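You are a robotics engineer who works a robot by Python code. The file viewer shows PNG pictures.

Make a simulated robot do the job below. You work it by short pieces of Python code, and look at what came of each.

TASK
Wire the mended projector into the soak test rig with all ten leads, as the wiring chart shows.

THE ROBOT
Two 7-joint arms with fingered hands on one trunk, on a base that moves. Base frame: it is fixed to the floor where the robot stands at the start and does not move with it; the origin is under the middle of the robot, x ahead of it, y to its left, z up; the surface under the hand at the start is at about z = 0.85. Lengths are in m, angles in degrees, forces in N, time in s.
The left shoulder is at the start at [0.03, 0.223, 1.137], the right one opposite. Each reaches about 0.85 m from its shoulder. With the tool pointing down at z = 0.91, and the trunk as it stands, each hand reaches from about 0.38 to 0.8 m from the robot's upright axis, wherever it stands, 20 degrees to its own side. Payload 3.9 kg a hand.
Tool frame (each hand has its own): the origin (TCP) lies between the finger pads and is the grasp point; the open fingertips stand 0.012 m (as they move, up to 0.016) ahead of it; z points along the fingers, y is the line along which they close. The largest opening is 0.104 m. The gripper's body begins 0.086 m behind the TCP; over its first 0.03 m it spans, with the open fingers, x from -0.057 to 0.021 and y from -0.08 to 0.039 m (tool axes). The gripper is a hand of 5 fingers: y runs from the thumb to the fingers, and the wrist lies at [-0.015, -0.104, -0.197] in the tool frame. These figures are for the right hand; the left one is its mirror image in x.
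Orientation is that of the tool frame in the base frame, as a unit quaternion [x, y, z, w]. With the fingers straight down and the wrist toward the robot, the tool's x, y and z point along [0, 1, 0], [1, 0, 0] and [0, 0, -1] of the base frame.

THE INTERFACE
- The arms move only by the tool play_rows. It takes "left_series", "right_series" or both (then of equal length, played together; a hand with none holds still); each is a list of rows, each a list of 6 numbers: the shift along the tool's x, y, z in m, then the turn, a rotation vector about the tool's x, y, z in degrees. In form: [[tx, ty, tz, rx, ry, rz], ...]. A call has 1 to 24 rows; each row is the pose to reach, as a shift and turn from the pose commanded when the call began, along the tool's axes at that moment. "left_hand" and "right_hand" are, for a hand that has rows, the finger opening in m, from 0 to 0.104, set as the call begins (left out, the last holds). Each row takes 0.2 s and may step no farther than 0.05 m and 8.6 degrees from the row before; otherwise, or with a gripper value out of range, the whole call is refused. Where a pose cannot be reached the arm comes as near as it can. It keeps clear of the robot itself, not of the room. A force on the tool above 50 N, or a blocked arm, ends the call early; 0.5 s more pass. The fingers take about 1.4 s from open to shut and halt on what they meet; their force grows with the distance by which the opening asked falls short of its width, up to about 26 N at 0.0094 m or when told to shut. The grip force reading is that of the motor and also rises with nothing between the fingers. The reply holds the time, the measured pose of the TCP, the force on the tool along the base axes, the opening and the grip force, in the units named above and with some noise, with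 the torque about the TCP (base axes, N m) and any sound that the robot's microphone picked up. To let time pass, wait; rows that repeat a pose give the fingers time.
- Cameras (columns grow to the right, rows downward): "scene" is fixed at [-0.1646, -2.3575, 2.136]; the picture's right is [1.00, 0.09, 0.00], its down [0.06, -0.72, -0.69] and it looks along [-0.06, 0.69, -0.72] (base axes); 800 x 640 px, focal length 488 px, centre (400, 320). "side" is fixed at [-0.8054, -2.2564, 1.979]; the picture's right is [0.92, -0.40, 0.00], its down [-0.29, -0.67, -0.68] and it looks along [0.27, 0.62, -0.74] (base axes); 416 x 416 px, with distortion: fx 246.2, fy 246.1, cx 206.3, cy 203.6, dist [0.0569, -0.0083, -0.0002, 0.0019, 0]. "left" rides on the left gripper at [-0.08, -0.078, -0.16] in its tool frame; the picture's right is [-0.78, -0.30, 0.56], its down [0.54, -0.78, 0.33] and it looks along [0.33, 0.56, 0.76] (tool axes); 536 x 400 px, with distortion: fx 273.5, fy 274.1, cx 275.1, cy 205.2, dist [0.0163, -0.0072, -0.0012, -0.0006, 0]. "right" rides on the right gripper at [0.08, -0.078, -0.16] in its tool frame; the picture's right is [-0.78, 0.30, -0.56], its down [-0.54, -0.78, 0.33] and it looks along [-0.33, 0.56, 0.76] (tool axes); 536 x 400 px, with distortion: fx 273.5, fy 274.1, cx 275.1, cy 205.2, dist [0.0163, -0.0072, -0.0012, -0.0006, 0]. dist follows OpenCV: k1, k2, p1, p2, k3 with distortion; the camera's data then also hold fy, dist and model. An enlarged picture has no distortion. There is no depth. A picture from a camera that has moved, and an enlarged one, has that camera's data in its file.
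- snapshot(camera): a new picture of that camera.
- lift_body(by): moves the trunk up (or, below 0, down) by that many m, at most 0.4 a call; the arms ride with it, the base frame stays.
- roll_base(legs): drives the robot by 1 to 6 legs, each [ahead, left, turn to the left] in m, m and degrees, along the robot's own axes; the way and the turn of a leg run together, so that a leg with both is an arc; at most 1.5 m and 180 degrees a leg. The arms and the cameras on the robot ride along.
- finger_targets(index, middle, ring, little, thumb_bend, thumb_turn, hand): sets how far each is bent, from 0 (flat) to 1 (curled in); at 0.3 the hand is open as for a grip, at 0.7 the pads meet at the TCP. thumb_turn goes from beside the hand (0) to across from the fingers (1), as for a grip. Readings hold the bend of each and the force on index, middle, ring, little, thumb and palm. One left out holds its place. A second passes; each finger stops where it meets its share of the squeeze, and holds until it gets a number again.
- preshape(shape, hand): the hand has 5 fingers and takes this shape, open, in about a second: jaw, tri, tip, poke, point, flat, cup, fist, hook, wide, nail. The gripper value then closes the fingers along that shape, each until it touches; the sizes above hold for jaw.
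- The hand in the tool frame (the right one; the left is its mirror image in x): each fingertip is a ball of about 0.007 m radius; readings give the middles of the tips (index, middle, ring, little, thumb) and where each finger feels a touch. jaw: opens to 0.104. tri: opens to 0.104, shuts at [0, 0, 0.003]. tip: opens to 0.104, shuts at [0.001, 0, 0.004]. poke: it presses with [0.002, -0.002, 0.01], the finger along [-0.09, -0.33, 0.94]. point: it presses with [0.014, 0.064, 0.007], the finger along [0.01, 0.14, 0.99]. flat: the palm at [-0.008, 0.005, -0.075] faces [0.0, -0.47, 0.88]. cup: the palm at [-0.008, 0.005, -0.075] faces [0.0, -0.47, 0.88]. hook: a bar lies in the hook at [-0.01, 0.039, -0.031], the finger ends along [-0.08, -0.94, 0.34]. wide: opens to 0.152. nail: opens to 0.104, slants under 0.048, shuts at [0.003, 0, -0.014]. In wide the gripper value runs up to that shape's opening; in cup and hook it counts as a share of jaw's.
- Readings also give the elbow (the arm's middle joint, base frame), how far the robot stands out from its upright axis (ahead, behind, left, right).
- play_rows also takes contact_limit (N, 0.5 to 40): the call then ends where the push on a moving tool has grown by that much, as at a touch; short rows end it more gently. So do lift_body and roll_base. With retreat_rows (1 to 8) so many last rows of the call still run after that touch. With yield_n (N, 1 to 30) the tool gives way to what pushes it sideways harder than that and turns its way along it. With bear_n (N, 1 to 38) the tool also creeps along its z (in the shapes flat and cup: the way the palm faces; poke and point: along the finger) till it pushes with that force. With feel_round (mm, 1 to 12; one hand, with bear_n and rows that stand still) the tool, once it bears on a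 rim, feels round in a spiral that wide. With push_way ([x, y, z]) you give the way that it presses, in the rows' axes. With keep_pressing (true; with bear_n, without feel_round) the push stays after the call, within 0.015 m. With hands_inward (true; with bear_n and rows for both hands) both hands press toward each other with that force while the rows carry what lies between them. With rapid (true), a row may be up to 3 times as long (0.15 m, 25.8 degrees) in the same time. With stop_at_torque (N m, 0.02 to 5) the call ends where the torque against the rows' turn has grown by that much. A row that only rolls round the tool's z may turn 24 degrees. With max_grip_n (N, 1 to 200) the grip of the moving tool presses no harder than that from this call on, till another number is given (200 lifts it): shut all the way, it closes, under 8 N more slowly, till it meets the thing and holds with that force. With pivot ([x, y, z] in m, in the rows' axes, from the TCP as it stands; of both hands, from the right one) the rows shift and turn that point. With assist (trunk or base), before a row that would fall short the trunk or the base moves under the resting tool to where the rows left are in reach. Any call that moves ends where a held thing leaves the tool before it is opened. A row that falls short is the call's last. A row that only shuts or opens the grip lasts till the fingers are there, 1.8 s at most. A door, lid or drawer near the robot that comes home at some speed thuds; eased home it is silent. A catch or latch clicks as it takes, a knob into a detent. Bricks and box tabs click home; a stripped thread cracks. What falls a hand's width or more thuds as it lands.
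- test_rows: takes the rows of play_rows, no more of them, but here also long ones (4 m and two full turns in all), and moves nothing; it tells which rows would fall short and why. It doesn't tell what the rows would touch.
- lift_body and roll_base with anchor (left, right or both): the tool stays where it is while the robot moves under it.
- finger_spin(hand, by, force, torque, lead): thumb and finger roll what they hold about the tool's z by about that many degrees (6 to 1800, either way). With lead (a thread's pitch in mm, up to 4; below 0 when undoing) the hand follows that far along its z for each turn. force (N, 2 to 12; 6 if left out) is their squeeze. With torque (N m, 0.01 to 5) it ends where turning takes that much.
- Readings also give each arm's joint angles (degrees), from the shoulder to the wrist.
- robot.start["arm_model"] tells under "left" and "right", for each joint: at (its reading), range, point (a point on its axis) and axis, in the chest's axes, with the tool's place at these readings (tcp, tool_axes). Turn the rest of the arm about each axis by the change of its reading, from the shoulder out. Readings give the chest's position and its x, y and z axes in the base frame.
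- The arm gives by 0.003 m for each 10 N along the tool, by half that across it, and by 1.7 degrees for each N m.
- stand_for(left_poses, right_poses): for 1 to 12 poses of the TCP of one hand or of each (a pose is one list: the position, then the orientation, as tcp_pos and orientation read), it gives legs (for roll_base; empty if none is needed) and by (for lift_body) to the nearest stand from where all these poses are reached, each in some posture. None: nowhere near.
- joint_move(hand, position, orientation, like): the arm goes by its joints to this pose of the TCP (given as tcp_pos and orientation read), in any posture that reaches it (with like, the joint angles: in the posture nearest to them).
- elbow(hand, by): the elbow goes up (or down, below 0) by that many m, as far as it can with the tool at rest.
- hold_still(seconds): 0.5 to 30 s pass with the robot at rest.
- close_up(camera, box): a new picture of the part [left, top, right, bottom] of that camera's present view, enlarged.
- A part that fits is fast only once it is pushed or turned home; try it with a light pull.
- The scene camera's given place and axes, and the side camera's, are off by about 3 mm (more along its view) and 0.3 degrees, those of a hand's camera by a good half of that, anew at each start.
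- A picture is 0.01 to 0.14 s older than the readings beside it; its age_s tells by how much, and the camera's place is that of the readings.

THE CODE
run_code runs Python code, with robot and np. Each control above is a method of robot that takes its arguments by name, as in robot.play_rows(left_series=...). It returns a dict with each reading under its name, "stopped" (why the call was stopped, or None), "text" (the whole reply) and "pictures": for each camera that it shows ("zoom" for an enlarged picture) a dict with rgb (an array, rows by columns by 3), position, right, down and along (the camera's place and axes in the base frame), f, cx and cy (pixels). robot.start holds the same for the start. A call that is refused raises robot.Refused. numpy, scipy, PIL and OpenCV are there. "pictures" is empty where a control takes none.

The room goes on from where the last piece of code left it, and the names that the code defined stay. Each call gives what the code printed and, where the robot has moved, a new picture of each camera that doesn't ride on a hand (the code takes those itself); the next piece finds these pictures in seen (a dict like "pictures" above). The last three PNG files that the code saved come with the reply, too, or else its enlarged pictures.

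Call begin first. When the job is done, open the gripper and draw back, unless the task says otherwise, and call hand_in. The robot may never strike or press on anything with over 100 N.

Request:
begin()

```text
The code runs in /workdir/runs/start0.
clock: 0.0
left_tcp_pos: [0.5953, 0.1076, 1.2033]
left_orientation: [0.706, 0.708, -0.001, 0.0]
left_force: [0.5, -0.1, 0.0]
left_torque: [-0.02, -0.01, 0.04]
left_finger_gap: 0.1033
left_gripper_force: 0.1
left_shape: jaw
left_bend: [0.3, 0.3, 0.3, 0.3, 0.3, 0.97]
left_finger forces: [0.0, 0.0, 0.1, 0.0, 0.0, 0.1]
left_fingertips: [[-0.006, 0.0583, 0.0033], [0.012, 0.0593, 0.0046], [0.0276, 0.0606, -0.0006], [0.0434, 0.057, -0.0192], [-0.0007, -0.0592, 0.0024]]
left_joint angles: [103.6, 16.2, -51.6, 70.2, 53.8, -106.0, 39.8]
left_elbow: [0.3443, 0.2976, 1.2013]
right_tcp_pos: [0.5078, -0.2848, 1.1464]
right_orientation: [0.707, 0.707, 0.0, -0.001]
right_force: [-0.9, 0.1, -0.2]
right_torque: [0.01, -0.01, -0.02]
right_finger_gap: 0.1038
right_gripper_force: 0.0
right_shape: jaw
right_bend: [0.3, 0.3, 0.3, 0.3, 0.3, 0.97]
right_finger forces: [0.0, 0.1, 0.0, 0.0, 0.1, 0.0]
right_fingertips: [[0.0062, 0.0583, 0.003], [-0.011, 0.06, 0.0042], [-0.0285, 0.059, -0.0002], [-0.0429, 0.0571, -0.0187], [0.0001, -0.0594, 0.0027]]
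right_joint angles: [89.9, 49.3, -43.0, 100.9, -113.4, 106.8, -142.7]
right_elbow: [0.2528, -0.4625, 1.1389]
trunk travel left (down, up): [-0.254, 0.137]
robot x, y, heading: [-0.0044, -0.0012, 0.2]
stands out: [0.671, 0.391, 0.379, 0.544]
chest position: [-0.008, -0.0016, 1.1391]
chest axes: [[0.9975, 0.0001, -0.0711], [0.0, 1.0, 0.001], [0.0711, -0.001, 0.9975]]
at 0 s; pictures: scene, side
```

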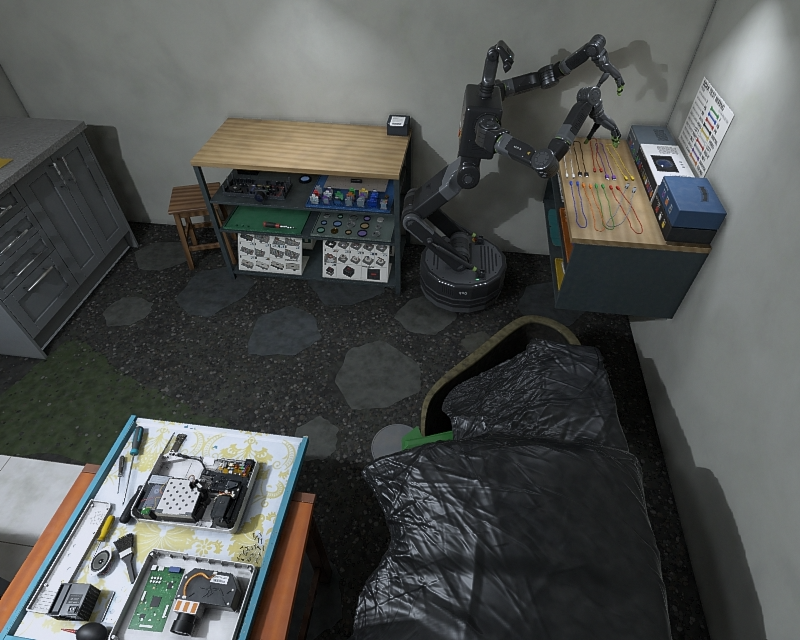

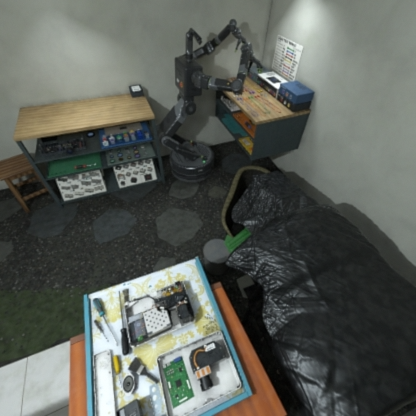

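```python
from PIL import Image
print(robot.start.keys())
print(robot.start['arm_model'])
def save(p,name):
    Image.fromarray(np.asarray(p['rgb']).astype(np.uint8)).save(name)
r=robot.snapshot(camera='left'); print(r['text']); save(r['pictures']['left'],'l.png')
print({k:v for k,v in r['pictures']['left'].items() if k!='rgb'})
r=robot.snapshot(camera='right'); save(r['pictures']['right'],'r.png')
r=robot.close_up(camera='scene',box=[540,60,750,260]); save(r['pictures']['zoom'],'z.png')
print({k:v for k,v in r['pictures']['zoom'].items() if k!='rgb'})
```

```text
dict_keys(['stopped', 'text', 'clock', 'left_tcp_pos', 'left_orientation', 'left_force', 'left_torque', 'left_finger_gap', 'left_gripper_force', 'left_shape', 'left_bend', 'left_finger forces', 'left_fingertips', 'left_joint angles', 'left_elbow', 'right_tcp_pos', 'right_orientation', 'right_force', 'right_torque', 'right_finger_gap', 'right_gripper_force', 'right_shape', 'right_bend', 'right_finger forces', 'right_fingertips', 'right_joint angles', 'right_elbow', 'trunk travel left (down, up)', 'robot x, y, heading', 'stands out', 'chest position', 'chest axes', 'pictures', 'arm_model'])
{'left': {'at': [103.6, 16.17, -51.59, 70.23, 53.75, -106.0, 39.77], 'range': [[-66.0, 170.0], [-23.0, 147.0], [-147.0, 147.0], [2.0, 144.0], [-164.0, 164.0], [-115.0, 115.0], [-172.0, 172.0]], 'point': [[0.0377, 0.1547, 0.0004], [0.0377, 0.2242, 0.0003], [0.1294, 0.2516, 0.0226], [0.3446, 0.3004, 0.0879], [0.3982, 0.2514, 0.155], [0.4756, 0.1253, 0.2978], [0.5117, 0.1253, 0.2563]], 'axis': [[-0.0001, -1.0, 0.001], [-0.2372, 0.001, 0.9715], [-0.933, -0.2787, -0.2275], [0.3539, -0.5975, -0.7196], [-0.3764, 0.6133, -0.6944], [-0.4812, -0.7699, -0.4191], [-0.6572, 0.0005, 0.7537]], 'slides': [False, False, False, False, False, False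, False], 'tcp': [0.5938, 0.1101, 0.1085], 'tool_axes': [[-0.0011, 1.0, -0.0017], [0.9975, 0.0012, 0.0713], [0.0713, -0.0016, -0.9975]]}, 'right': {'at': [89.89, 49.27, -43.01, 100.95, -113.43, 106.79, -142.66], 'range': [[-66.0, 170.0], [-23.0, 147.0], [-147.0, 147.0], [2.0, 144.0], [-164.0, 164.0], [-115.0, 115.0], [-172.0, 172.0]], 'point': [[0.0376, -0.1524, 0.0007], [0.0376, -0.2219, 0.0007], [0.1017, -0.2964, 0.0008], [0.2617, -0.4613, 0.0156], [0.3136, -0.4182, 0.0878], [0.3925, -0.2986, 0.2353], [0.4286, -0.2986, 0.1939]], 'axis': [[-0.0001, -1.0, 0.001], [0.0001, -0.001, -1.0], [0.6524, -0.7579, 0.0008], [-0.5542, -0.4764, 0.6826], [0.3836, 0.5816, 0.7174], [-0.4574, 0.7945, -0.3995], [0.6572, -0.0006, -0.7537]], 'slides': [False, False, False, False, False, False, False], 'tcp': [0.5107, -0.2838, 0.046], 'tool_axes': [[-0.0003, 1.0, -0.001], [0.9975, 0.0004, 0.0713], [0.0713, -0.001, -0.9975]]}}
taken
{'position': array([0.5161, 0.0276, 1.3616]), 'right': array([-0.2965, -0.7766, -0.5561]), 'down': array([-0.7771,  0.5346, -0.3323]), 'along': array([ 0.5552,  0.3336, -0.7619]), 'f': 273.5, 'cx': 275.1, 'cy': 205.2, 'fy': 274.1, 'dist': array([ 0.0163, -0.0072, -0.0012, -0.0006,  0.    ]), 'model': 'radial', 'age_s': 0.066}
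{'position': array([-0.1646, -2.3575,  2.136 ]), 'right': array([0.996 , 0.0898, 0.    ]), 'down': array([ 0.0646, -0.7162, -0.6949]), 'along': array([-0.0624,  0.692 , -0.7192]), 'f': 1560.7, 'cx': -384.0, 'cy': 832.0, 'age_s': 0.07}
at 0 s; pictures: l.png, r.png, z.png
```

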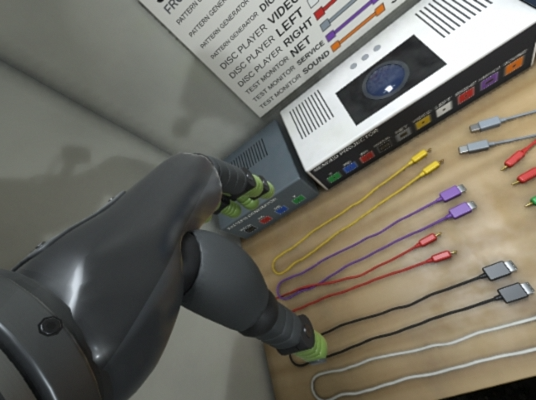

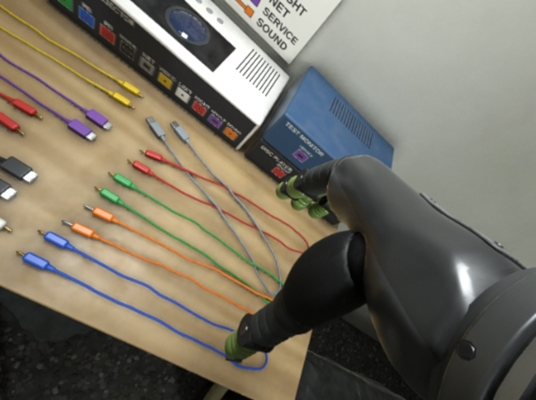

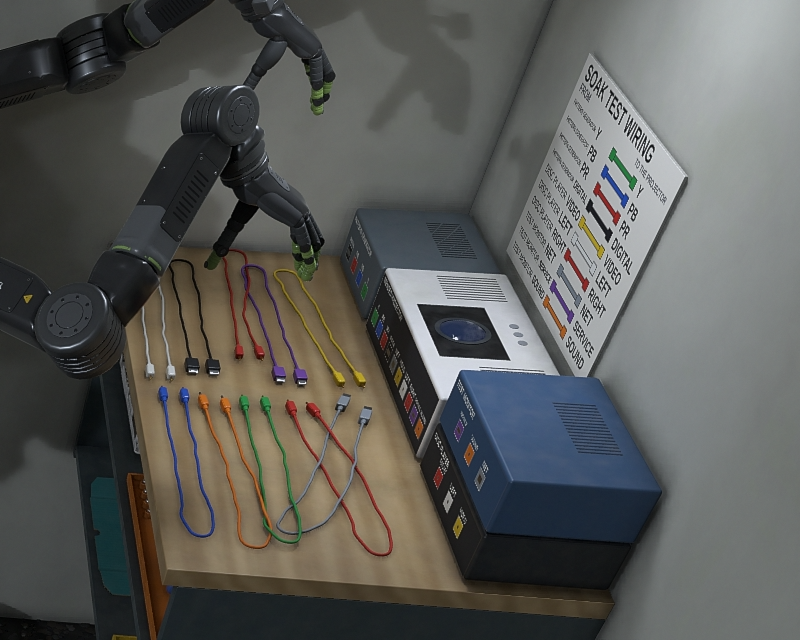

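```python
r=robot.close_up(camera='scene',box=[665,65,745,185]); save(r['pictures']['zoom'],'z1.png')
r=robot.close_up(camera='left',box=[200,60,536,260]); save(r['pictures']['zoom'],'z2.png')
r=robot.close_up(camera='right',box=[20,0,400,230]); save(r['pictures']['zoom'],'z3.png')
```

```text
at 0 s; pictures: z1.png, z2.png, z3.png
```

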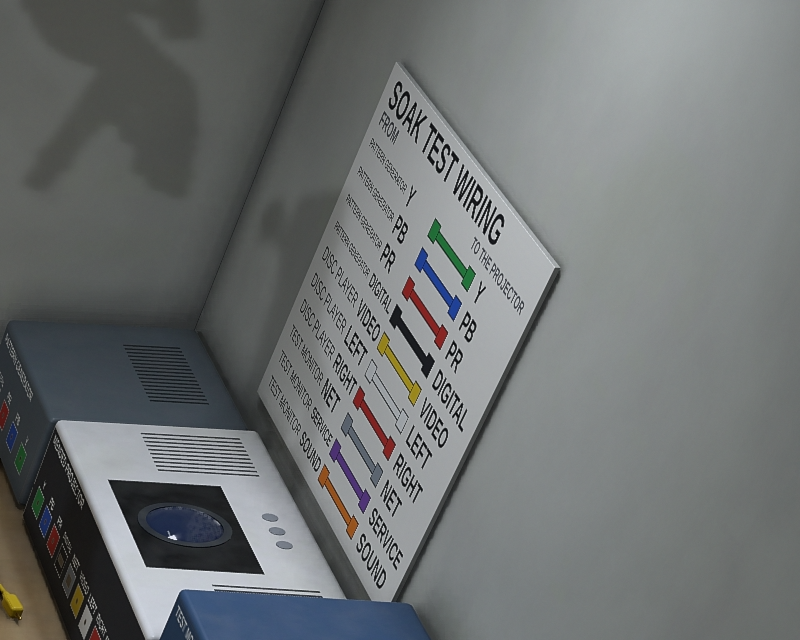

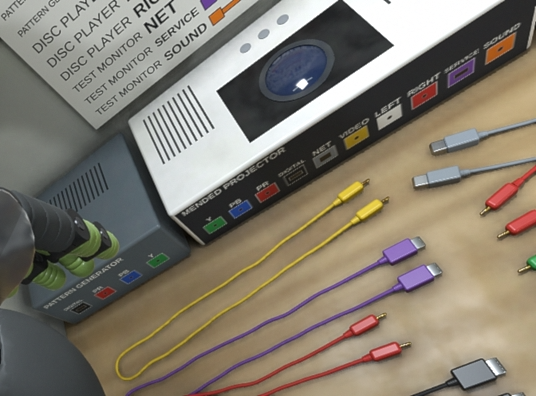

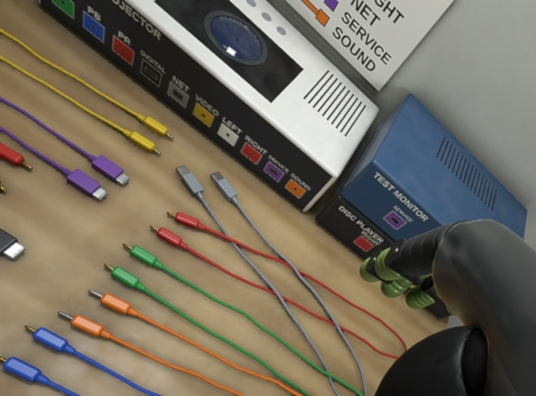

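```python
lib = r'''
import numpy as np, cv2, pickle
from PIL import Image, ImageDraw
from scipy.spatial.transform import Rotation as Rot, Slerp
np.set_printoptions(precision=4,suppress=True,linewidth=160)
A=lambda *a: np.array(a if len(a)>1 else a[0],float)
def unit(v): v=np.asarray(v,float); return v/np.linalg.norm(v)
def Rx(d): return Rot.from_euler('x',d,degrees=True).as_matrix()
def Ry(d): return Rot.from_euler('y',d,degrees=True).as_matrix()
def Rz(d): return Rot.from_euler('z',d,degrees=True).as_matrix()
R0=np.array([[0,1,0],[1,0,0],[0,0,-1.]])
def quat(R): return Rot.from_matrix(R).as_quat().tolist()
def rv(R): return Rot.from_matrix(R).as_rotvec(degrees=True)
def save(p,name):
    Image.fromarray(np.asarray(p['rgb'] if isinstance(p,dict) else p).astype(np.uint8)).save(name)
def camR(p):
    M=np.array([p['right'],p['down'],p['along']],float).T
    U,_,Vt=np.linalg.svd(M); return U@Vt
def ray(p,u,v):
    fy=p.get('fy',p['f'])
    if p.get('dist') is not None:
        K=np.array([[p['f'],0,p['cx']],[0,fy,p['cy']],[0,0,1.]])
        x,y=cv2.undistortPoints(np.array([[[u,v]]],float),K,np.array(p['dist'],float))[0,0]
    else: x,y=(u-p['cx'])/p['f'],(v-p['cy'])/fy
    return np.array(p['position'],float),unit(camR(p)@A(x,y,1))
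def proj(p,X):
    X=np.atleast_2d(X); c=(X-p['position'])@camR(p)
    x=c[:,0]/c[:,2]; y=c[:,1]/c[:,2]
    if p.get('dist') is not None:
        k1,k2,p1,p2,k3=p['dist']; r2=x*x+y*y; k=1+k1*r2+k2*r2**2+k3*r2**3
        x,y=x*k+2*p1*x*y+p2*(r2+2*x*x), y*k+p1*(r2+2*y*y)+2*p2*x*y
    o=np.stack([p['f']*x+p['cx'],p.get('fy',p['f'])*y+p['cy']],1)
    return o[0] if len(o)==1 else o
def hit(p,u,v,ax,val):
    o,d=ray(p,u,v); return o+d*(val-o[ax])/d[ax]
def tri(*obs):
    M=np.zeros((3,3)); b=np.zeros(3); L=[]
    for p,u,v in obs:
        o,d=ray(p,u,v); P=np.eye(3)-np.outer(d,d); M+=P; b+=P@o; L.append((P,o))
    X=np.linalg.solve(M,b)
    return X,[round(float(np.linalg.norm(P@(X-o)))*1000,2) for P,o in L]
'''
open('lib.py','w').write(lib); exec(lib)
zl=robot.close_up(camera='left',box=[200,60,536,260])['pictures']['zoom']
zr=robot.close_up(camera='right',box=[20,0,400,230])['pictures']['zoom']
zs=robot.close_up(camera='scene',box=[540,60,750,260])['pictures']['zoom']
for n,a,b in [('PB',(240,209),(93,26)),('PR',(267,192),(123,50)),('VIDEO',(356,137),(203,114)),('SOUND',(499,49),(295,189)),('ytip',(368,180),(172,138)),('ytip2',(389,200),(160,154)),('graytip',(431,148),(214,175))]:
    print(n,tri((zl,*a),(zr,*b)))
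for n,uv in [('tablefrontright',(167,570)),('tablebackright',(612,600)),('tableleft',(330,256))]:
    print(n,hit(zs,*uv,2,0.85))
```

```text
PB (array([0.8386, 0.0545, 0.8789]), [0.6, 0.6])
PR (array([0.8372, 0.0168, 0.8788]), [0.73, 0.73])
VIDEO (array([ 0.8306, -0.0946,  0.8808]), [0.88, 0.88])
SOUND (array([ 0.8254, -0.2441,  0.8774]), [1.14, 1.14])
ytip (array([ 0.7922, -0.0805,  0.85  ]), [0.82, 0.82])
ytip2 (array([ 0.7587, -0.0832,  0.8497]), [0.63, 0.63])
graytip (array([ 0.7843, -0.147 ,  0.8488]), [1.73, 1.73])
tablefrontright [ 0.4296 -0.5561  0.85  ]
tablebackright [ 1.0123 -0.5704  0.85  ]
tableleft [0.8621 0.4148 0.85  ]
at 0 s; pictures: 008_zoom.png, 009_zoom.png, 010_zoom.png
```

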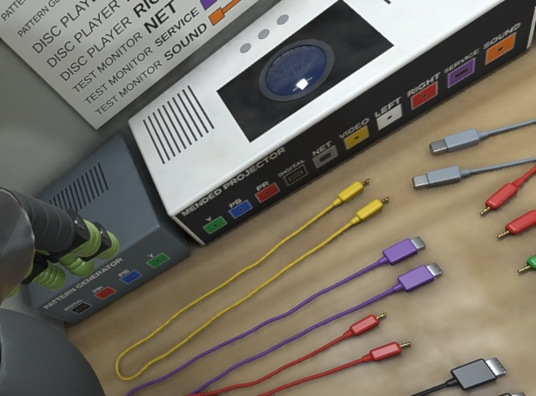

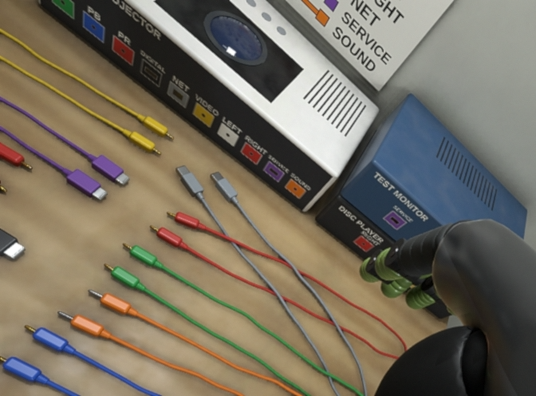

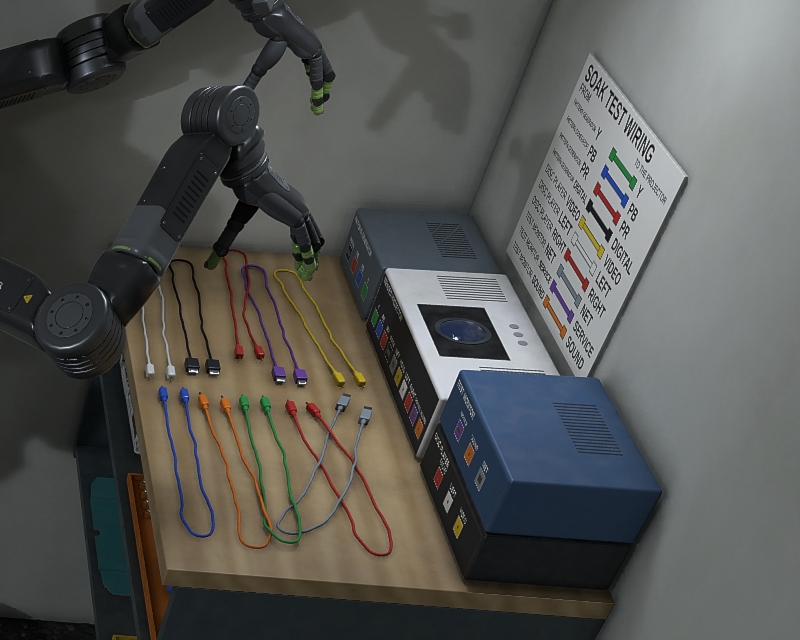

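```python
lib2 = r'''
ST={}
def upd(r):
    for k,v in r.items():
        if k not in('pictures','text','arm_model'): ST[k]=v
    return r
def pose(h,r=None):
    r=ST if r is None else r
    return A(r[h+'_tcp_pos']),Rot.from_quat(r[h+'_orientation']).as_matrix()
def still(t=0.5): return upd(robot.hold_still(seconds=t))
def brief(h,r=None):
    r=ST if r is None else r
    p,R=pose(h,r)
    print(h,'p',p,'rot',np.round(rv(R@R0.T),1),'F',r[h+'_force'],'T',r[h+'_torque'],'gap',r[h+'_finger_gap'],'gf',r[h+'_gripper_force'],'ff',r[h+'_finger forces'],'stop',r.get('stopped'))
def rows_to(p0,Ra,p1,Rb,step=0.03,astep=6.0,nmin=1):
    d=Ra.T@(A(p1)-p0); w=rv(Ra.T@Rb)
    n=max(nmin,int(np.ceil(np.linalg.norm(d)/step)),int(np.ceil(np.linalg.norm(w)/astep)),1)
    return [list(map(float,np.r_[d,w]*(i+1)/n)) for i in range(n)]
def extra(r):
    out=[]
    for l in r['text'].split('\n'):
        k=l.split(':')[0]
        if k.startswith('left_') or k.startswith('right_') or k in('clock','trunk travel left (down, up)','robot x, y, heading','stands out','chest position','chest axes'): continue
        if l.strip(): out.append(l)
    return ' | '.join(out)
def play(h,rows,grip=None,**kw):
    a={h+'_series':rows}
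    if grip is not None: a[h+'_hand']=float(grip)
    r=upd(robot.play_rows(**a,**kw))
    e=extra(r)
    if e and e not in('done','played'): print('  >>',e)
    return r
def test(h,p,R):
    p0,Ra=pose(h); rows=rows_to(p0,Ra,p,R,0.08,15)
    return robot.test_rows(**{h+'_series':rows})['text']
def go(h,p,R=None,step=0.03,astep=6.0,grip=None,**kw):
    p=A(p)
    while True:
        p0,Ra=pose(h); Rb=Ra if R is None else R
        rows=rows_to(p0,Ra,p,Rb,step,astep)
        r=play(h,rows[:24],grip,**kw); grip=None
        if len(rows)<=24 or r['stopped']: break
        if np.linalg.norm(pose(h)[0]-p0)<1e-3 and np.linalg.norm(rv(pose(h)[1]@Ra.T))<1: break
    p1,R1=pose(h); e=np.linalg.norm(p1-p); ea=np.linalg.norm(rv(R1@Rb.T))
    if e>0.003 or ea>1.5: print('  !! off by %.4f m %.1f deg'%(e,ea))
    return r
def rel(h,d,w=(0,0,0),step=0.03,astep=6.0,grip=None,hold=0,**kw):
    p0,Ra=pose(h)
    rows=rows_to(p0,Ra,p0+A(d),Rot.from_rotvec(A(w),degrees=True).as_matrix()@Ra,step,astep)
    return play(h,rows+[rows[-1]]*hold,grip,**kw)
def snap(c): return robot.snapshot(camera=c)['pictures'][c]
def zoom(c,box): return robot.close_up(camera=c,box=[float(b) for b in box])['pictures']['zoom']
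def zoom_at(c,X,half=45,full=None):
    full=full or snap(c); u,v=proj(full,A(X)); H,W=full['rgb'].shape[:2]
    hw,hh=half,half*H/W
    u=np.clip(u,hw,W-hw); v=np.clip(v,hh,H-hh)
    return zoom(c,[u-hw,v-hh,u+hw,v+hh])
AM=robot.start['arm_model']
def fk(h,q,r=None):
    r=ST if r is None else r
    m=AM[h]; P=[A(x) for x in m['point']]+[A(m['tcp'])]; ax=[unit(a) for a in m['axis']]; T=A(m['tool_axes']).T
    for i in range(7):
        Q=Rot.from_rotvec(ax[i]*(q[i]-m['at'][i]),degrees=True).as_matrix()
        for j in range(i+1,8): P[j]=P[i]+Q@(P[j]-P[i])
        for j in range(i+1,7): ax[j]=Q@ax[j]
        T=Q@T
    C=A(r['chest axes']).T; c=A(r['chest position'])
    return [c+C@p for p in P],C@T
'''
open('lib2.py','w').write(lib2); exec(lib2)
L=[]
for i in range(8):
    r=still(); L.append(np.r_[r['left_tcp_pos'],rv(pose('left')[1]@R0.T),r['right_tcp_pos'],r['left_force'],r['left_finger_gap']])
print(np.array(L)); print(r['text'])
print(fk('left',ST['left_joint angles']))
z1=zoom('scene',[390,0,790,340]); save(z1,'z1.png')
z2=zoom('side',[140,0,340,200]); save(z2,'z2.png')
```

```text
[[ 0.5956  0.1074  1.2031  0.      0.1621  0.1621  0.508  -0.2851  1.146  -0.8     0.     -0.1     0.1033]
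 [ 0.5955  0.1073  1.2033  0.      0.1621  0.1621  0.5079 -0.2851  1.1459 -0.6    -1.1    -0.6     0.1033]
 [ 0.5955  0.1073  1.2032  0.      0.1621  0.1621  0.5079 -0.2851  1.146   0.5    -0.7     0.1     0.1033]
 [ 0.5955  0.1073  1.2032  0.      0.1621  0.1621  0.5079 -0.2851  1.146   0.2     0.2     0.9     0.1033]
 [ 0.5955  0.1073  1.2032  0.      0.1621  0.1621  0.5079 -0.2851  1.146  -0.5    -0.5    -0.2     0.1033]
 [ 0.5955  0.1074  1.2032  0.      0.1621  0.1621  0.5079 -0.2851  1.146  -0.7    -0.3    -0.5     0.1033]
 [ 0.5955  0.1073  1.2032  0.      0.1621  0.1621  0.5079 -0.2851  1.146   0.     -0.7    -1.1     0.1033]
 [ 0.5955  0.1073  1.2032  0.      0.1621  0.1621  0.5079 -0.2851  1.146   0.3    -0.1     0.1     0.1033]]
clock: 4.1
left_tcp_pos: [0.5955, 0.1073, 1.2032]
left_orientation: [0.706, 0.708, -0.001, -0.001]
left_force: [0.3, -0.1, 0.1]
left_mean force: [-0.06, -0.08, 0.18]
left_torque: [0.0, 0.02, -0.02]
left_finger_gap: 0.1033
left_gripper_force: 0.1
left_shape: jaw
left_bend: [0.3, 0.3, 0.3, 0.3, 0.3, 0.97]
left_finger forces: [0.0, 0.0, 0.1, 0.0, 0.1, 0.1]
left_fingertips: [[-0.006, 0.0583, 0.0033], [0.012, 0.0593, 0.0046], [0.0276, 0.0606, -0.0006], [0.0434, 0.057, -0.0192], [-0.0007, -0.0592, 0.0024]]
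left_joint angles: [103.6, 16.1, -51.6, 70.1, 53.7, -106.0, 39.7]
left_elbow: [0.3443, 0.2976, 1.2013]
right_tcp_pos: [0.5079, -0.2851, 1.146]
right_orientation: [0.707, 0.707, 0.0, -0.002]
right_force: [0.1, -0.5, -0.6]
right_mean force: [0.16, 0.12, 0.24]
right_torque: [0.02, 0.03, -0.04]
right_finger_gap: 0.1038
right_gripper_force: 0.1
right_shape: jaw
right_bend: [0.3, 0.3, 0.3, 0.3, 0.3, 0.97]
right_finger forces: [0.1, 0.0, 0.0, 0.0, 0.0, 0.0]
right_fingertips: [[0.0062, 0.0583, 0.003], [-0.011, 0.06, 0.0042], [-0.0285, 0.059, -0.0002], [-0.0429, 0.0571, -0.0187], [0.0001, -0.0594, 0.0027]]
right_joint angles: [89.8, 49.3, -43.0, 100.9, -113.4, 106.7, -142.7]
right_elbow: [0.2529, -0.4641, 1.1343]
trunk travel left (down, up): [-0.254, 0.137]
robot x, y, heading: [-0.0044, -0.0012, 0.2]
stands out: [0.671, 0.391, 0.378, 0.544]
chest position: [-0.008, -0.0016, 1.1391]
chest axes: [[0.9975, 0.0001, -0.071], [0.0, 1.0, 0.001], [0.071, -0.001, 0.9975]]
([array([0.0296, 0.1531, 1.137 ]), array([0.0296, 0.2226, 1.1369]), array([0.1227, 0.2499, 1.1527]), array([0.3421, 0.2984, 1.2026]), array([0.4004, 0.2493, 1.2656]), array([0.488 , 0.1232, 1.4024]), array([0.521 , 0.1233, 1.3584]), array([0.5923, 0.1084, 1.205 ])], array([[-0.0013,  1.0001, -0.0006],
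       [ 1.    ,  0.0013,  0.0002],
       [ 0.0002, -0.0006, -1.0001]]))
at 4 s; pictures: scene, side, z1.png, z2.png
```

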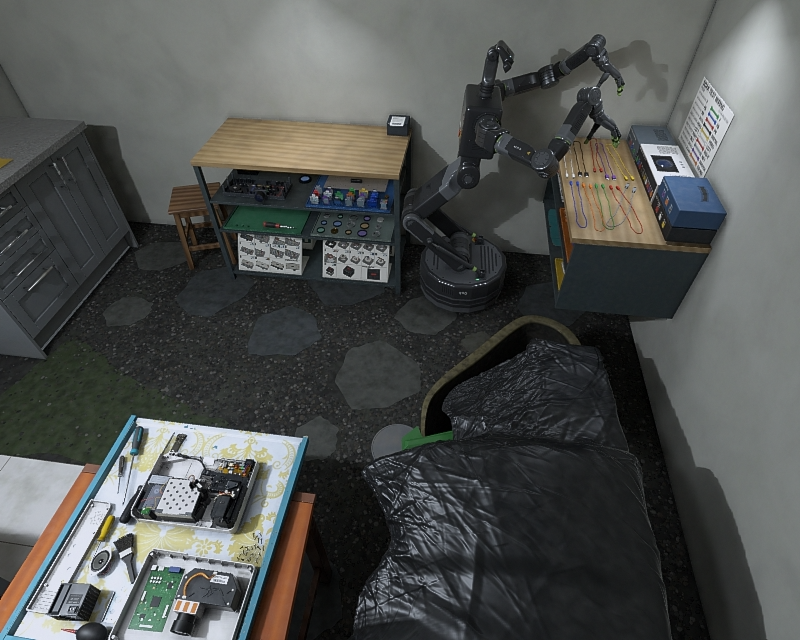

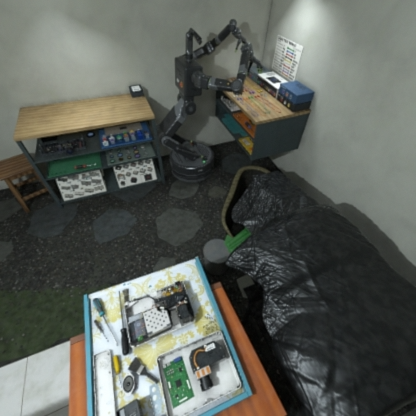

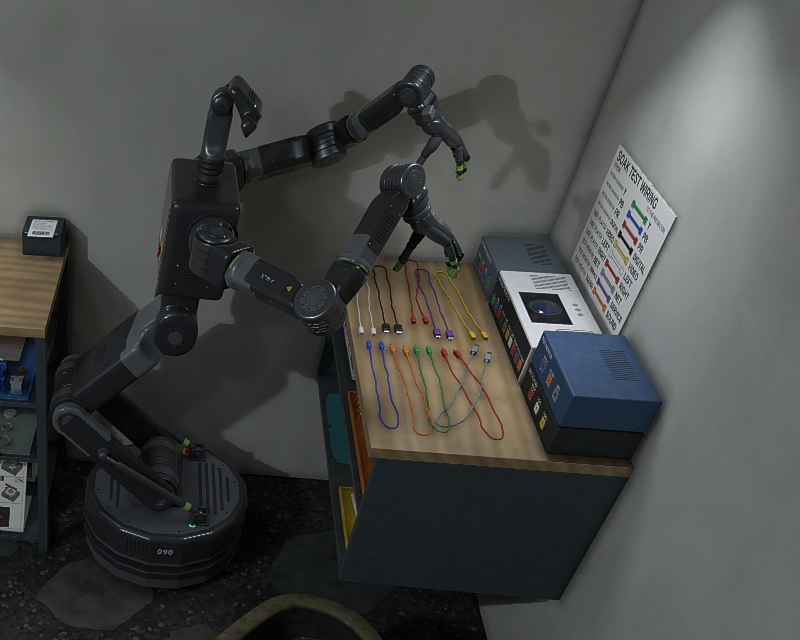

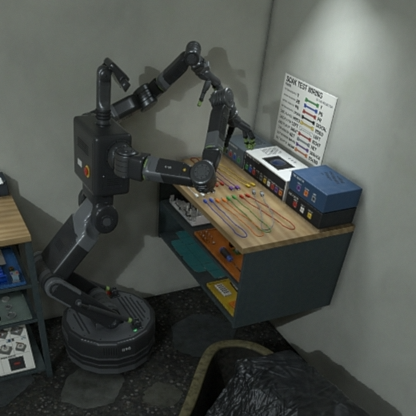

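```python
for n,uv in [('leftwall floor',(250,476)),('leftwall floor2',(325,481)),('leftwall floor3',(70,462)),('frontwall floor',(482,625)),('shelf leg',(43,556))]:
    print(n,hit(z1,*uv,2,0.0))
print('cab bottom corner',tri((z1,339,580),(z2,236,328)))
print('cab top corner',tri((z1,369,448),(z2,243,251)))
print('cab back corner',tri((z1,560,600),(z2,331,305)))
print('monitor top fr',tri((z1,562,400),(z2,328,198)))
print('monitor top fl',tri((z1,544,330),(z2,291,172)))
print('chart top r',tri((z1,677,216),(z2,338,97)))
print('chart top l',tri((z1,620,144),(z2,286,73)))
print('barrow',tri((z1,290,596),(z2,232,340)))
for uv in [(247,500),(165,570),(85,505)]: print('base',hit(z1,*uv,2,0.12))
# reach tests
Rins_r=Rz(-90)@R0; Rins_l=Rz(90)@R0
for h,R,ys in [('right',Rins_r,[0.2,0.0,-0.25,-0.48]),('left',Rins_l,[0.3,0.1,-0.1,-0.25])]:
    for y in ys:
        print(h,y,robot.stand_for(**{h+'_poses':[[0.81,y,0.88]+quat(R)]})['text'])
```

```text
leftwall floor [0.3452 0.4192 0.    ]
leftwall floor2 [0.6204 0.4141 0.    ]
leftwall floor3 [-0.3299  0.4439  0.    ]
frontwall floor [ 1.0277 -0.2775  0.    ]
shelf leg [-0.3835 -0.0847  0.    ]
cab bottom corner (array([ 0.4559, -0.5522,  0.406 ]), [9.05, 9.05])
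cab top corner (array([ 0.4338, -0.5369,  0.8217]), [12.32, 12.32])
cab back corner (array([ 1.0412, -0.5488,  0.3771]), [10.99, 10.99])
monitor top fr (array([ 0.7883, -0.5851,  1.0089]), [10.95, 10.95])
monitor top fl (array([ 0.866 , -0.2194,  0.9704]), [13.2, 13.2])
chart top r (array([ 1.0439, -0.2158,  1.26  ]), [9.29, 9.29])
chart top l (array([1.0644, 0.2136, 1.2569]), [13.05, 13.05])
barrow (array([ 0.2776, -0.7773,  0.5554]), [10.35, 10.35])
base [0.298  0.1293 0.12  ]
base [ 0.0189 -0.2422  0.12  ]
base [-0.2525  0.053   0.12  ]
right 0.2 legs: [[0.225, 0.075, 0.0], [0.0, 0.0, 60.0]]
by: 0.0
right 0.0 legs: [[0.3, 0.075, 0.0]]
by: -0.1
right -0.25 legs: [[0.225, 0.075, 0.0]]
by: -0.1
right -0.48 legs: [[0.3, 0.0, 0.0]]
by: 0.0
left 0.3 legs: [[0.225, 0.0, 0.0]]
by: -0.1
left 0.1 legs: [[0.3, -0.075, 0.0]]
by: 0.0
left -0.1 legs: [[0.375, -0.15, 0.0]]
by: 0.0
left -0.25 legs: [[0.375, -0.3, 0.0]]
by: 0.0
at 4 s; pictures: scene, side
```

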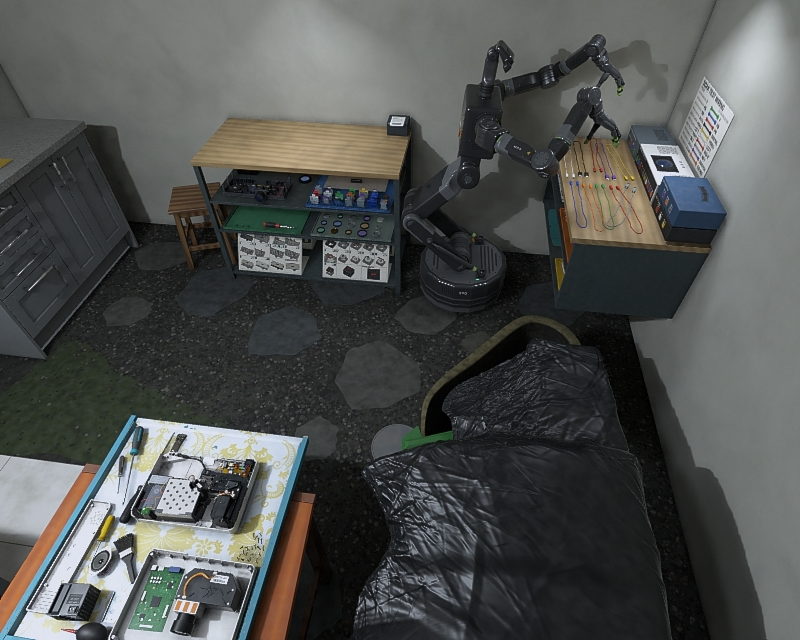

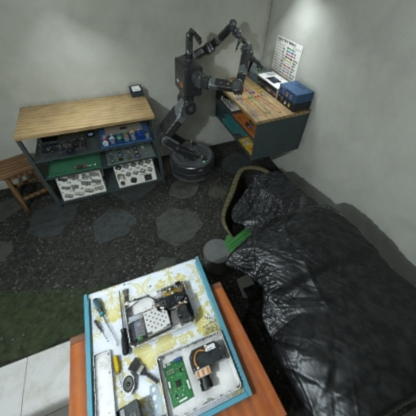

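```python
r=upd(robot.roll_base(legs=[[0.05,-0.10,0],[0.13,-0.02,0]],contact_limit=10)); print(r['text'])
zl=snap('left'); zr=snap('right'); save(zl,'l.png'); save(zr,'r.png')
z1=zoom('scene',[420,0,790,320]); save(z1,'z1.png')
```

```text
clock: 9.8
left_tcp_pos: [0.7739, -0.0092, 1.2048]
left_orientation: [0.706, 0.708, 0.001, -0.002]
left_force: [-1.0, 0.0, -0.5]
left_torque: [0.01, -0.02, 0.03]
left_finger_gap: 0.1033
left_gripper_force: 0.1
left_shape: jaw
left_bend: [0.3, 0.3, 0.3, 0.3, 0.3, 0.97]
left_finger forces: [0.1, 0.0, 0.0, 0.0, 0.1, 0.1]
left_fingertips: [[-0.006, 0.0583, 0.0033], [0.012, 0.0593, 0.0046], [0.0276, 0.0606, -0.0006], [0.0434, 0.057, -0.0192], [-0.0007, -0.0592, 0.0024]]
left_joint angles: [103.7, 16.2, -51.6, 70.3, 53.8, -106.1, 39.8]
left_elbow: [0.5215, 0.1796, 1.2037]
right_tcp_pos: [0.6888, -0.4037, 1.147]
right_orientation: [0.705, 0.709, -0.001, -0.001]
right_force: [-0.5, -0.2, 0.7]
right_torque: [-0.02, 0.02, -0.02]
right_finger_gap: 0.1038
right_gripper_force: 0.0
right_shape: jaw
right_bend: [0.3, 0.3, 0.3, 0.3, 0.3, 0.97]
right_finger forces: [0.0, 0.1, 0.1, 0.1, 0.0, 0.0]
right_fingertips: [[0.0062, 0.0583, 0.003], [-0.011, 0.06, 0.0042], [-0.0285, 0.059, -0.0002], [-0.0429, 0.0571, -0.0187], [0.0001, -0.0594, 0.0027]]
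right_joint angles: [89.9, 49.3, -43.0, 100.9, -113.3, 106.9, -142.6]
right_elbow: [0.4349, -0.5796, 1.1345]
trunk travel left (down, up): [-0.254, 0.137]
robot x, y, heading: [0.1821, -0.1179, 0.3]
stands out: [0.67, 0.391, 0.378, 0.544]
chest position: [0.1732, -0.1214, 1.1386]
chest axes: [[0.9975, 0.0047, -0.0708], [-0.0046, 1.0, 0.0012], [0.0708, -0.0008, 0.9975]]
at 10 s; pictures: scene, side, l.png, r.png, z1.png
```

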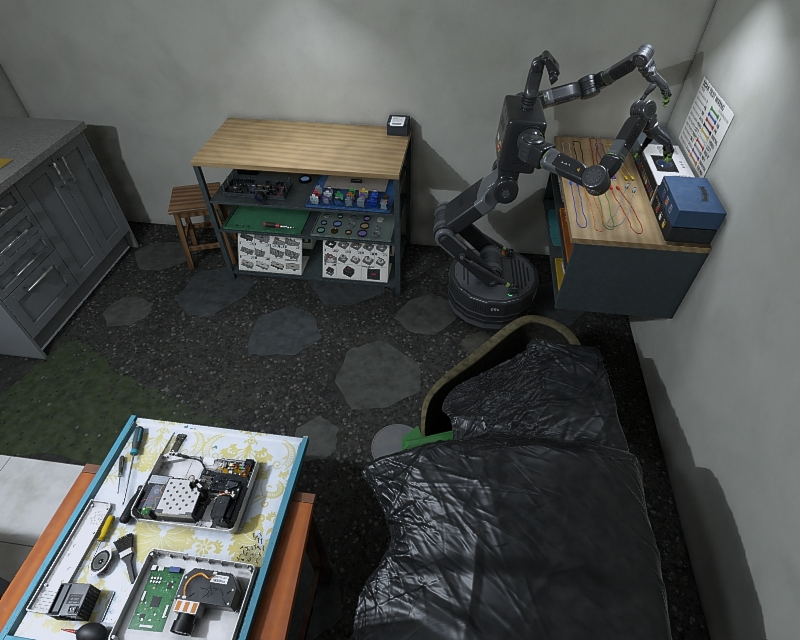

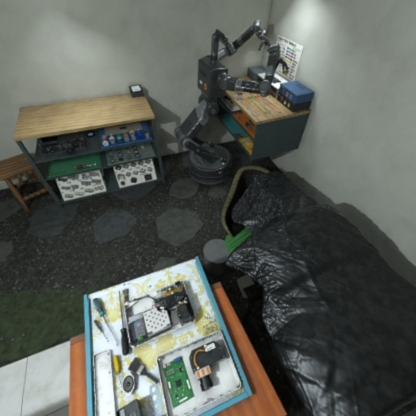

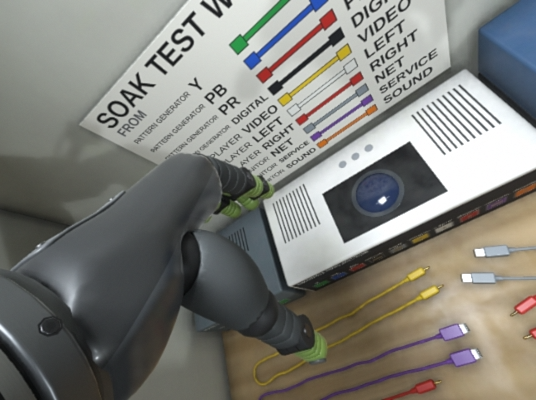

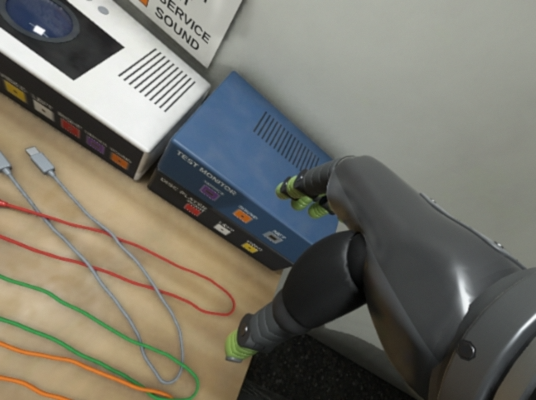

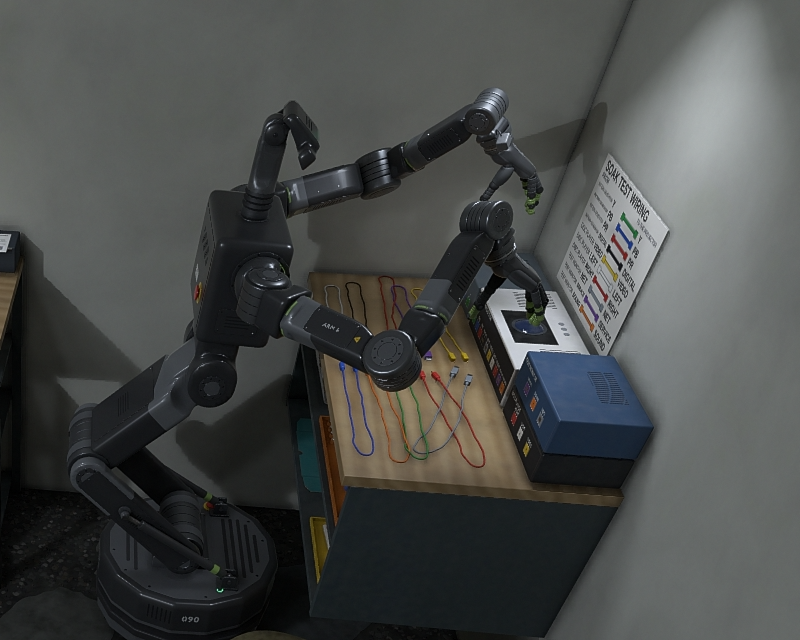

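```python
print(test('left',[0.60,0.08,1.15],R0))
go('left',[0.60,0.08,1.15],R0,grip=0.03)
Rv=Ry(-30)@R0
print(test('right',[0.70,-0.20,0.98],Rv))
go('right',[0.66,-0.25,1.08],Rv,grip=0.02)
go('right',[0.70,-0.20,0.98],Rv)
brief('right'); print(ST['right_joint angles'],ST['right_elbow'],ST['left_elbow'])
f=snap('right'); save(f,'r.png')
z1=zoom_at('right',[0.83,-0.22,0.88],55,f); save(z1,'z1.png')
z2=zoom_at('right',[0.83,-0.06,0.88],65,f); save(z2,'z2.png')
```

```text
every row is in reach
left fingertips at the last pose, as now bent (base frame): [[0.657, 0.074, 1.147], [0.658, 0.091, 1.146], [0.659, 0.109, 1.15], [0.656, 0.124, 1.168], [0.54, 0.08, 1.148]]
  >> left joints allow a turn about the tool's z of: [170.0, -140.0] | the left forearm leant on something, up to 14 N | stops so far: 1 | stopped in row 7 (left hand): the arm was blocked (forearm on something outside); the commanded pose is now the measured one
  !! off by 0.0089 m 0.5 deg
every row is in reach
right fingertips at the last pose, as now bent (base frame): [[0.749, -0.193, 1.009], [0.751, -0.21, 1.008], [0.749, -0.227, 1.012], [0.738, -0.242, 1.027], [0.648, -0.199, 0.951]]
  >> right joints allow a turn about the tool's z of: [290.0, -50.0] | the left forearm leant on something, up to 12 N | stops so far: 1
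  !! off by 0.0052 m 0.5 deg
  >> right joints allow a turn about the tool's z of: [290.0, -70.0] | the left forearm leant on something, up to 9 N | stops so far: 1
  !! off by 0.0036 m 0.4 deg
right p [ 0.7024 -0.1973  0.9795] rot [ -0.3 -30.2  -0.2] F [-0.2, 0.9, 0.3] T [-0.01, 0.03, 0.0] gap 0.0194 gf 0.1 ff [0.0, 0.1, 0.0, 0.1, 0.0, 0.0] stop None
[87.4, 35.0, -89.6, 124.5, -163.8, 90.2, -90.5] [0.4907, -0.5134, 1.1004] [0.4213, 0.3452, 1.2054]
at 16 s; pictures: scene, side, r.png, z1.png, z2.png
```

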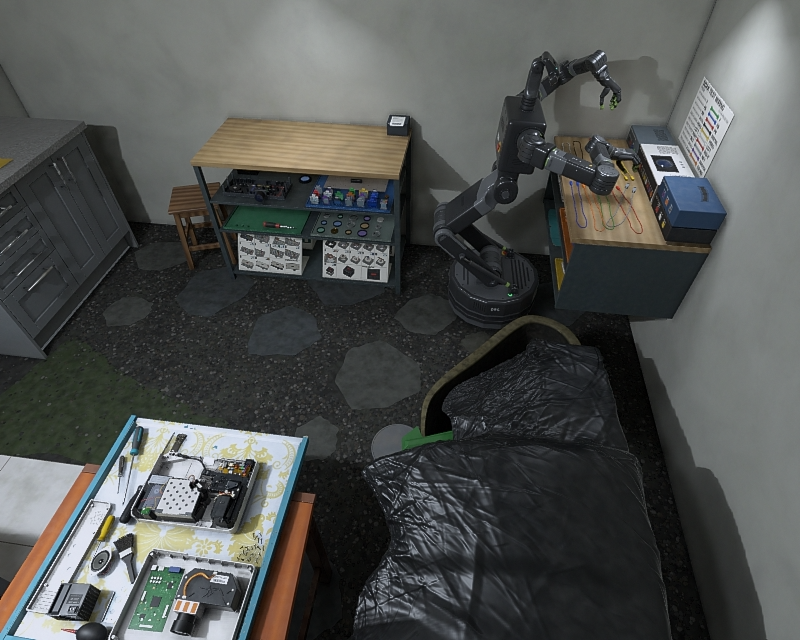

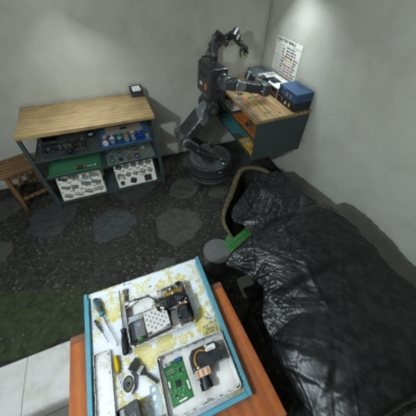

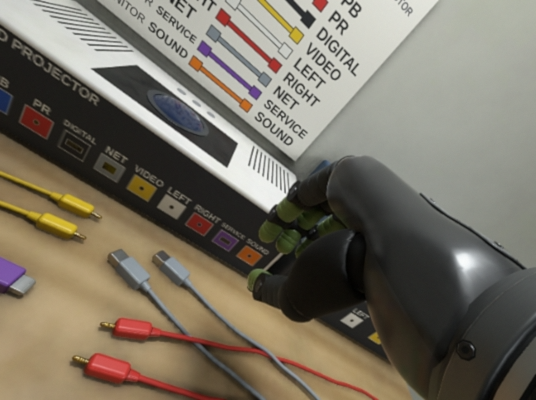

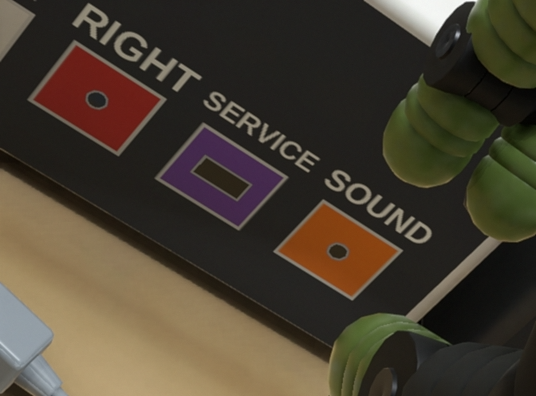

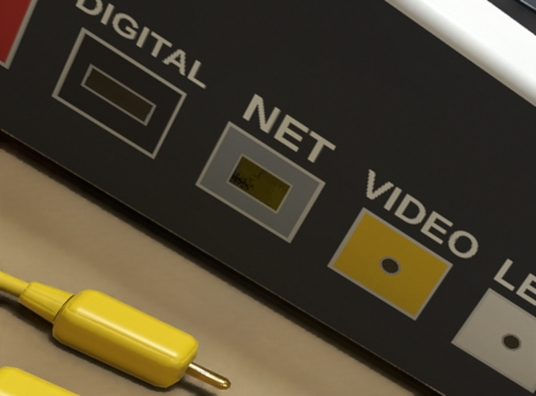

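```python
r=rel('left',[0.03,-0.05,0.0]); print(ST['left_elbow'],ST['left_joint angles'])
r=upd(robot.roll_base(legs=[[0,-0.06,0]])); print(extra(r)); print(ST['left_elbow'],ST['stands out'],ST['robot x, y, heading'])
r=still(); print(r['text'])
```

```text
>> left joints allow a turn about the tool's z of: [150.0, -130.0] | the left forearm leant on something, up to 4 N | stops so far: 1
[0.4564, 0.3025, 1.2121] [110.9, 40.6, -68.0, 111.3, 78.3, -103.1, 66.4]
stops so far: 1
[0.4597, 0.2425, 1.2169] [0.557, 0.393, 0.495, 0.456] [0.1801, -0.1808, 0.2]
clock: 19.4
left_tcp_pos: [0.6355, -0.0333, 1.151]
left_orientation: [0.706, 0.709, 0.0, 0.001]
left_force: [-0.2, -0.1, 0.1]
left_mean force: [0.07, -0.07, -0.15]
left_torque: [-0.01, -0.02, 0.01]
left_finger_gap: 0.0303
left_gripper_force: 0.0
left_shape: jaw
left_bend: [0.59, 0.58, 0.58, 0.58, 0.59, 1.0]
left_finger forces: [0.0, 0.0, 0.0, 0.0, 0.0, 0.0]
left_fingertips: [[-0.0062, 0.022, 0.0041], [0.011, 0.0216, 0.0036], [0.0267, 0.0227, 0.0005], [0.0428, 0.025, -0.0114], [-0.0002, -0.0232, 0.0029]]
left_joint angles: [110.9, 40.6, -68.0, 111.3, 78.4, -103.2, 66.5]
left_elbow: [0.4597, 0.2425, 1.2169]
right_tcp_pos: [0.7034, -0.2561, 0.9789]
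right_orientation: [0.684, 0.681, 0.181, 0.186]
right_force: [0.5, -0.9, -0.5]
right_mean force: [0.2, -0.05, -0.05]
right_torque: [0.01, 0.0, 0.0]
right_finger_gap: 0.0194
right_gripper_force: 0.1
right_shape: jaw
right_bend: [0.62, 0.63, 0.62, 0.62, 0.63, 1.0]
right_finger forces: [0.0, 0.1, 0.0, 0.1, 0.0, 0.1]
right_fingertips: [[0.0067, 0.0177, 0.0045], [-0.0114, 0.0168, 0.0039], [-0.0262, 0.0181, -0.0003], [-0.0434, 0.0198, -0.012], [0.0, -0.0178, 0.0034]]
right_joint angles: [87.4, 35.1, -89.5, 124.7, -163.7, 90.3, -90.5]
right_elbow: [0.4946, -0.576, 1.0975]
trunk travel left (down, up): [-0.25, 0.142]
robot x, y, heading: [0.1801, -0.1806, 0.2]
stands out: [0.557, 0.393, 0.495, 0.456]
chest position: [0.1726, -0.1793, 1.1344]
chest axes: [[0.9972, 0.0032, -0.0747], [-0.0033, 1.0, -0.0002], [0.0747, 0.0004, 0.9972]]
stops so far: 1
at 19 s; pictures: scene, side
```

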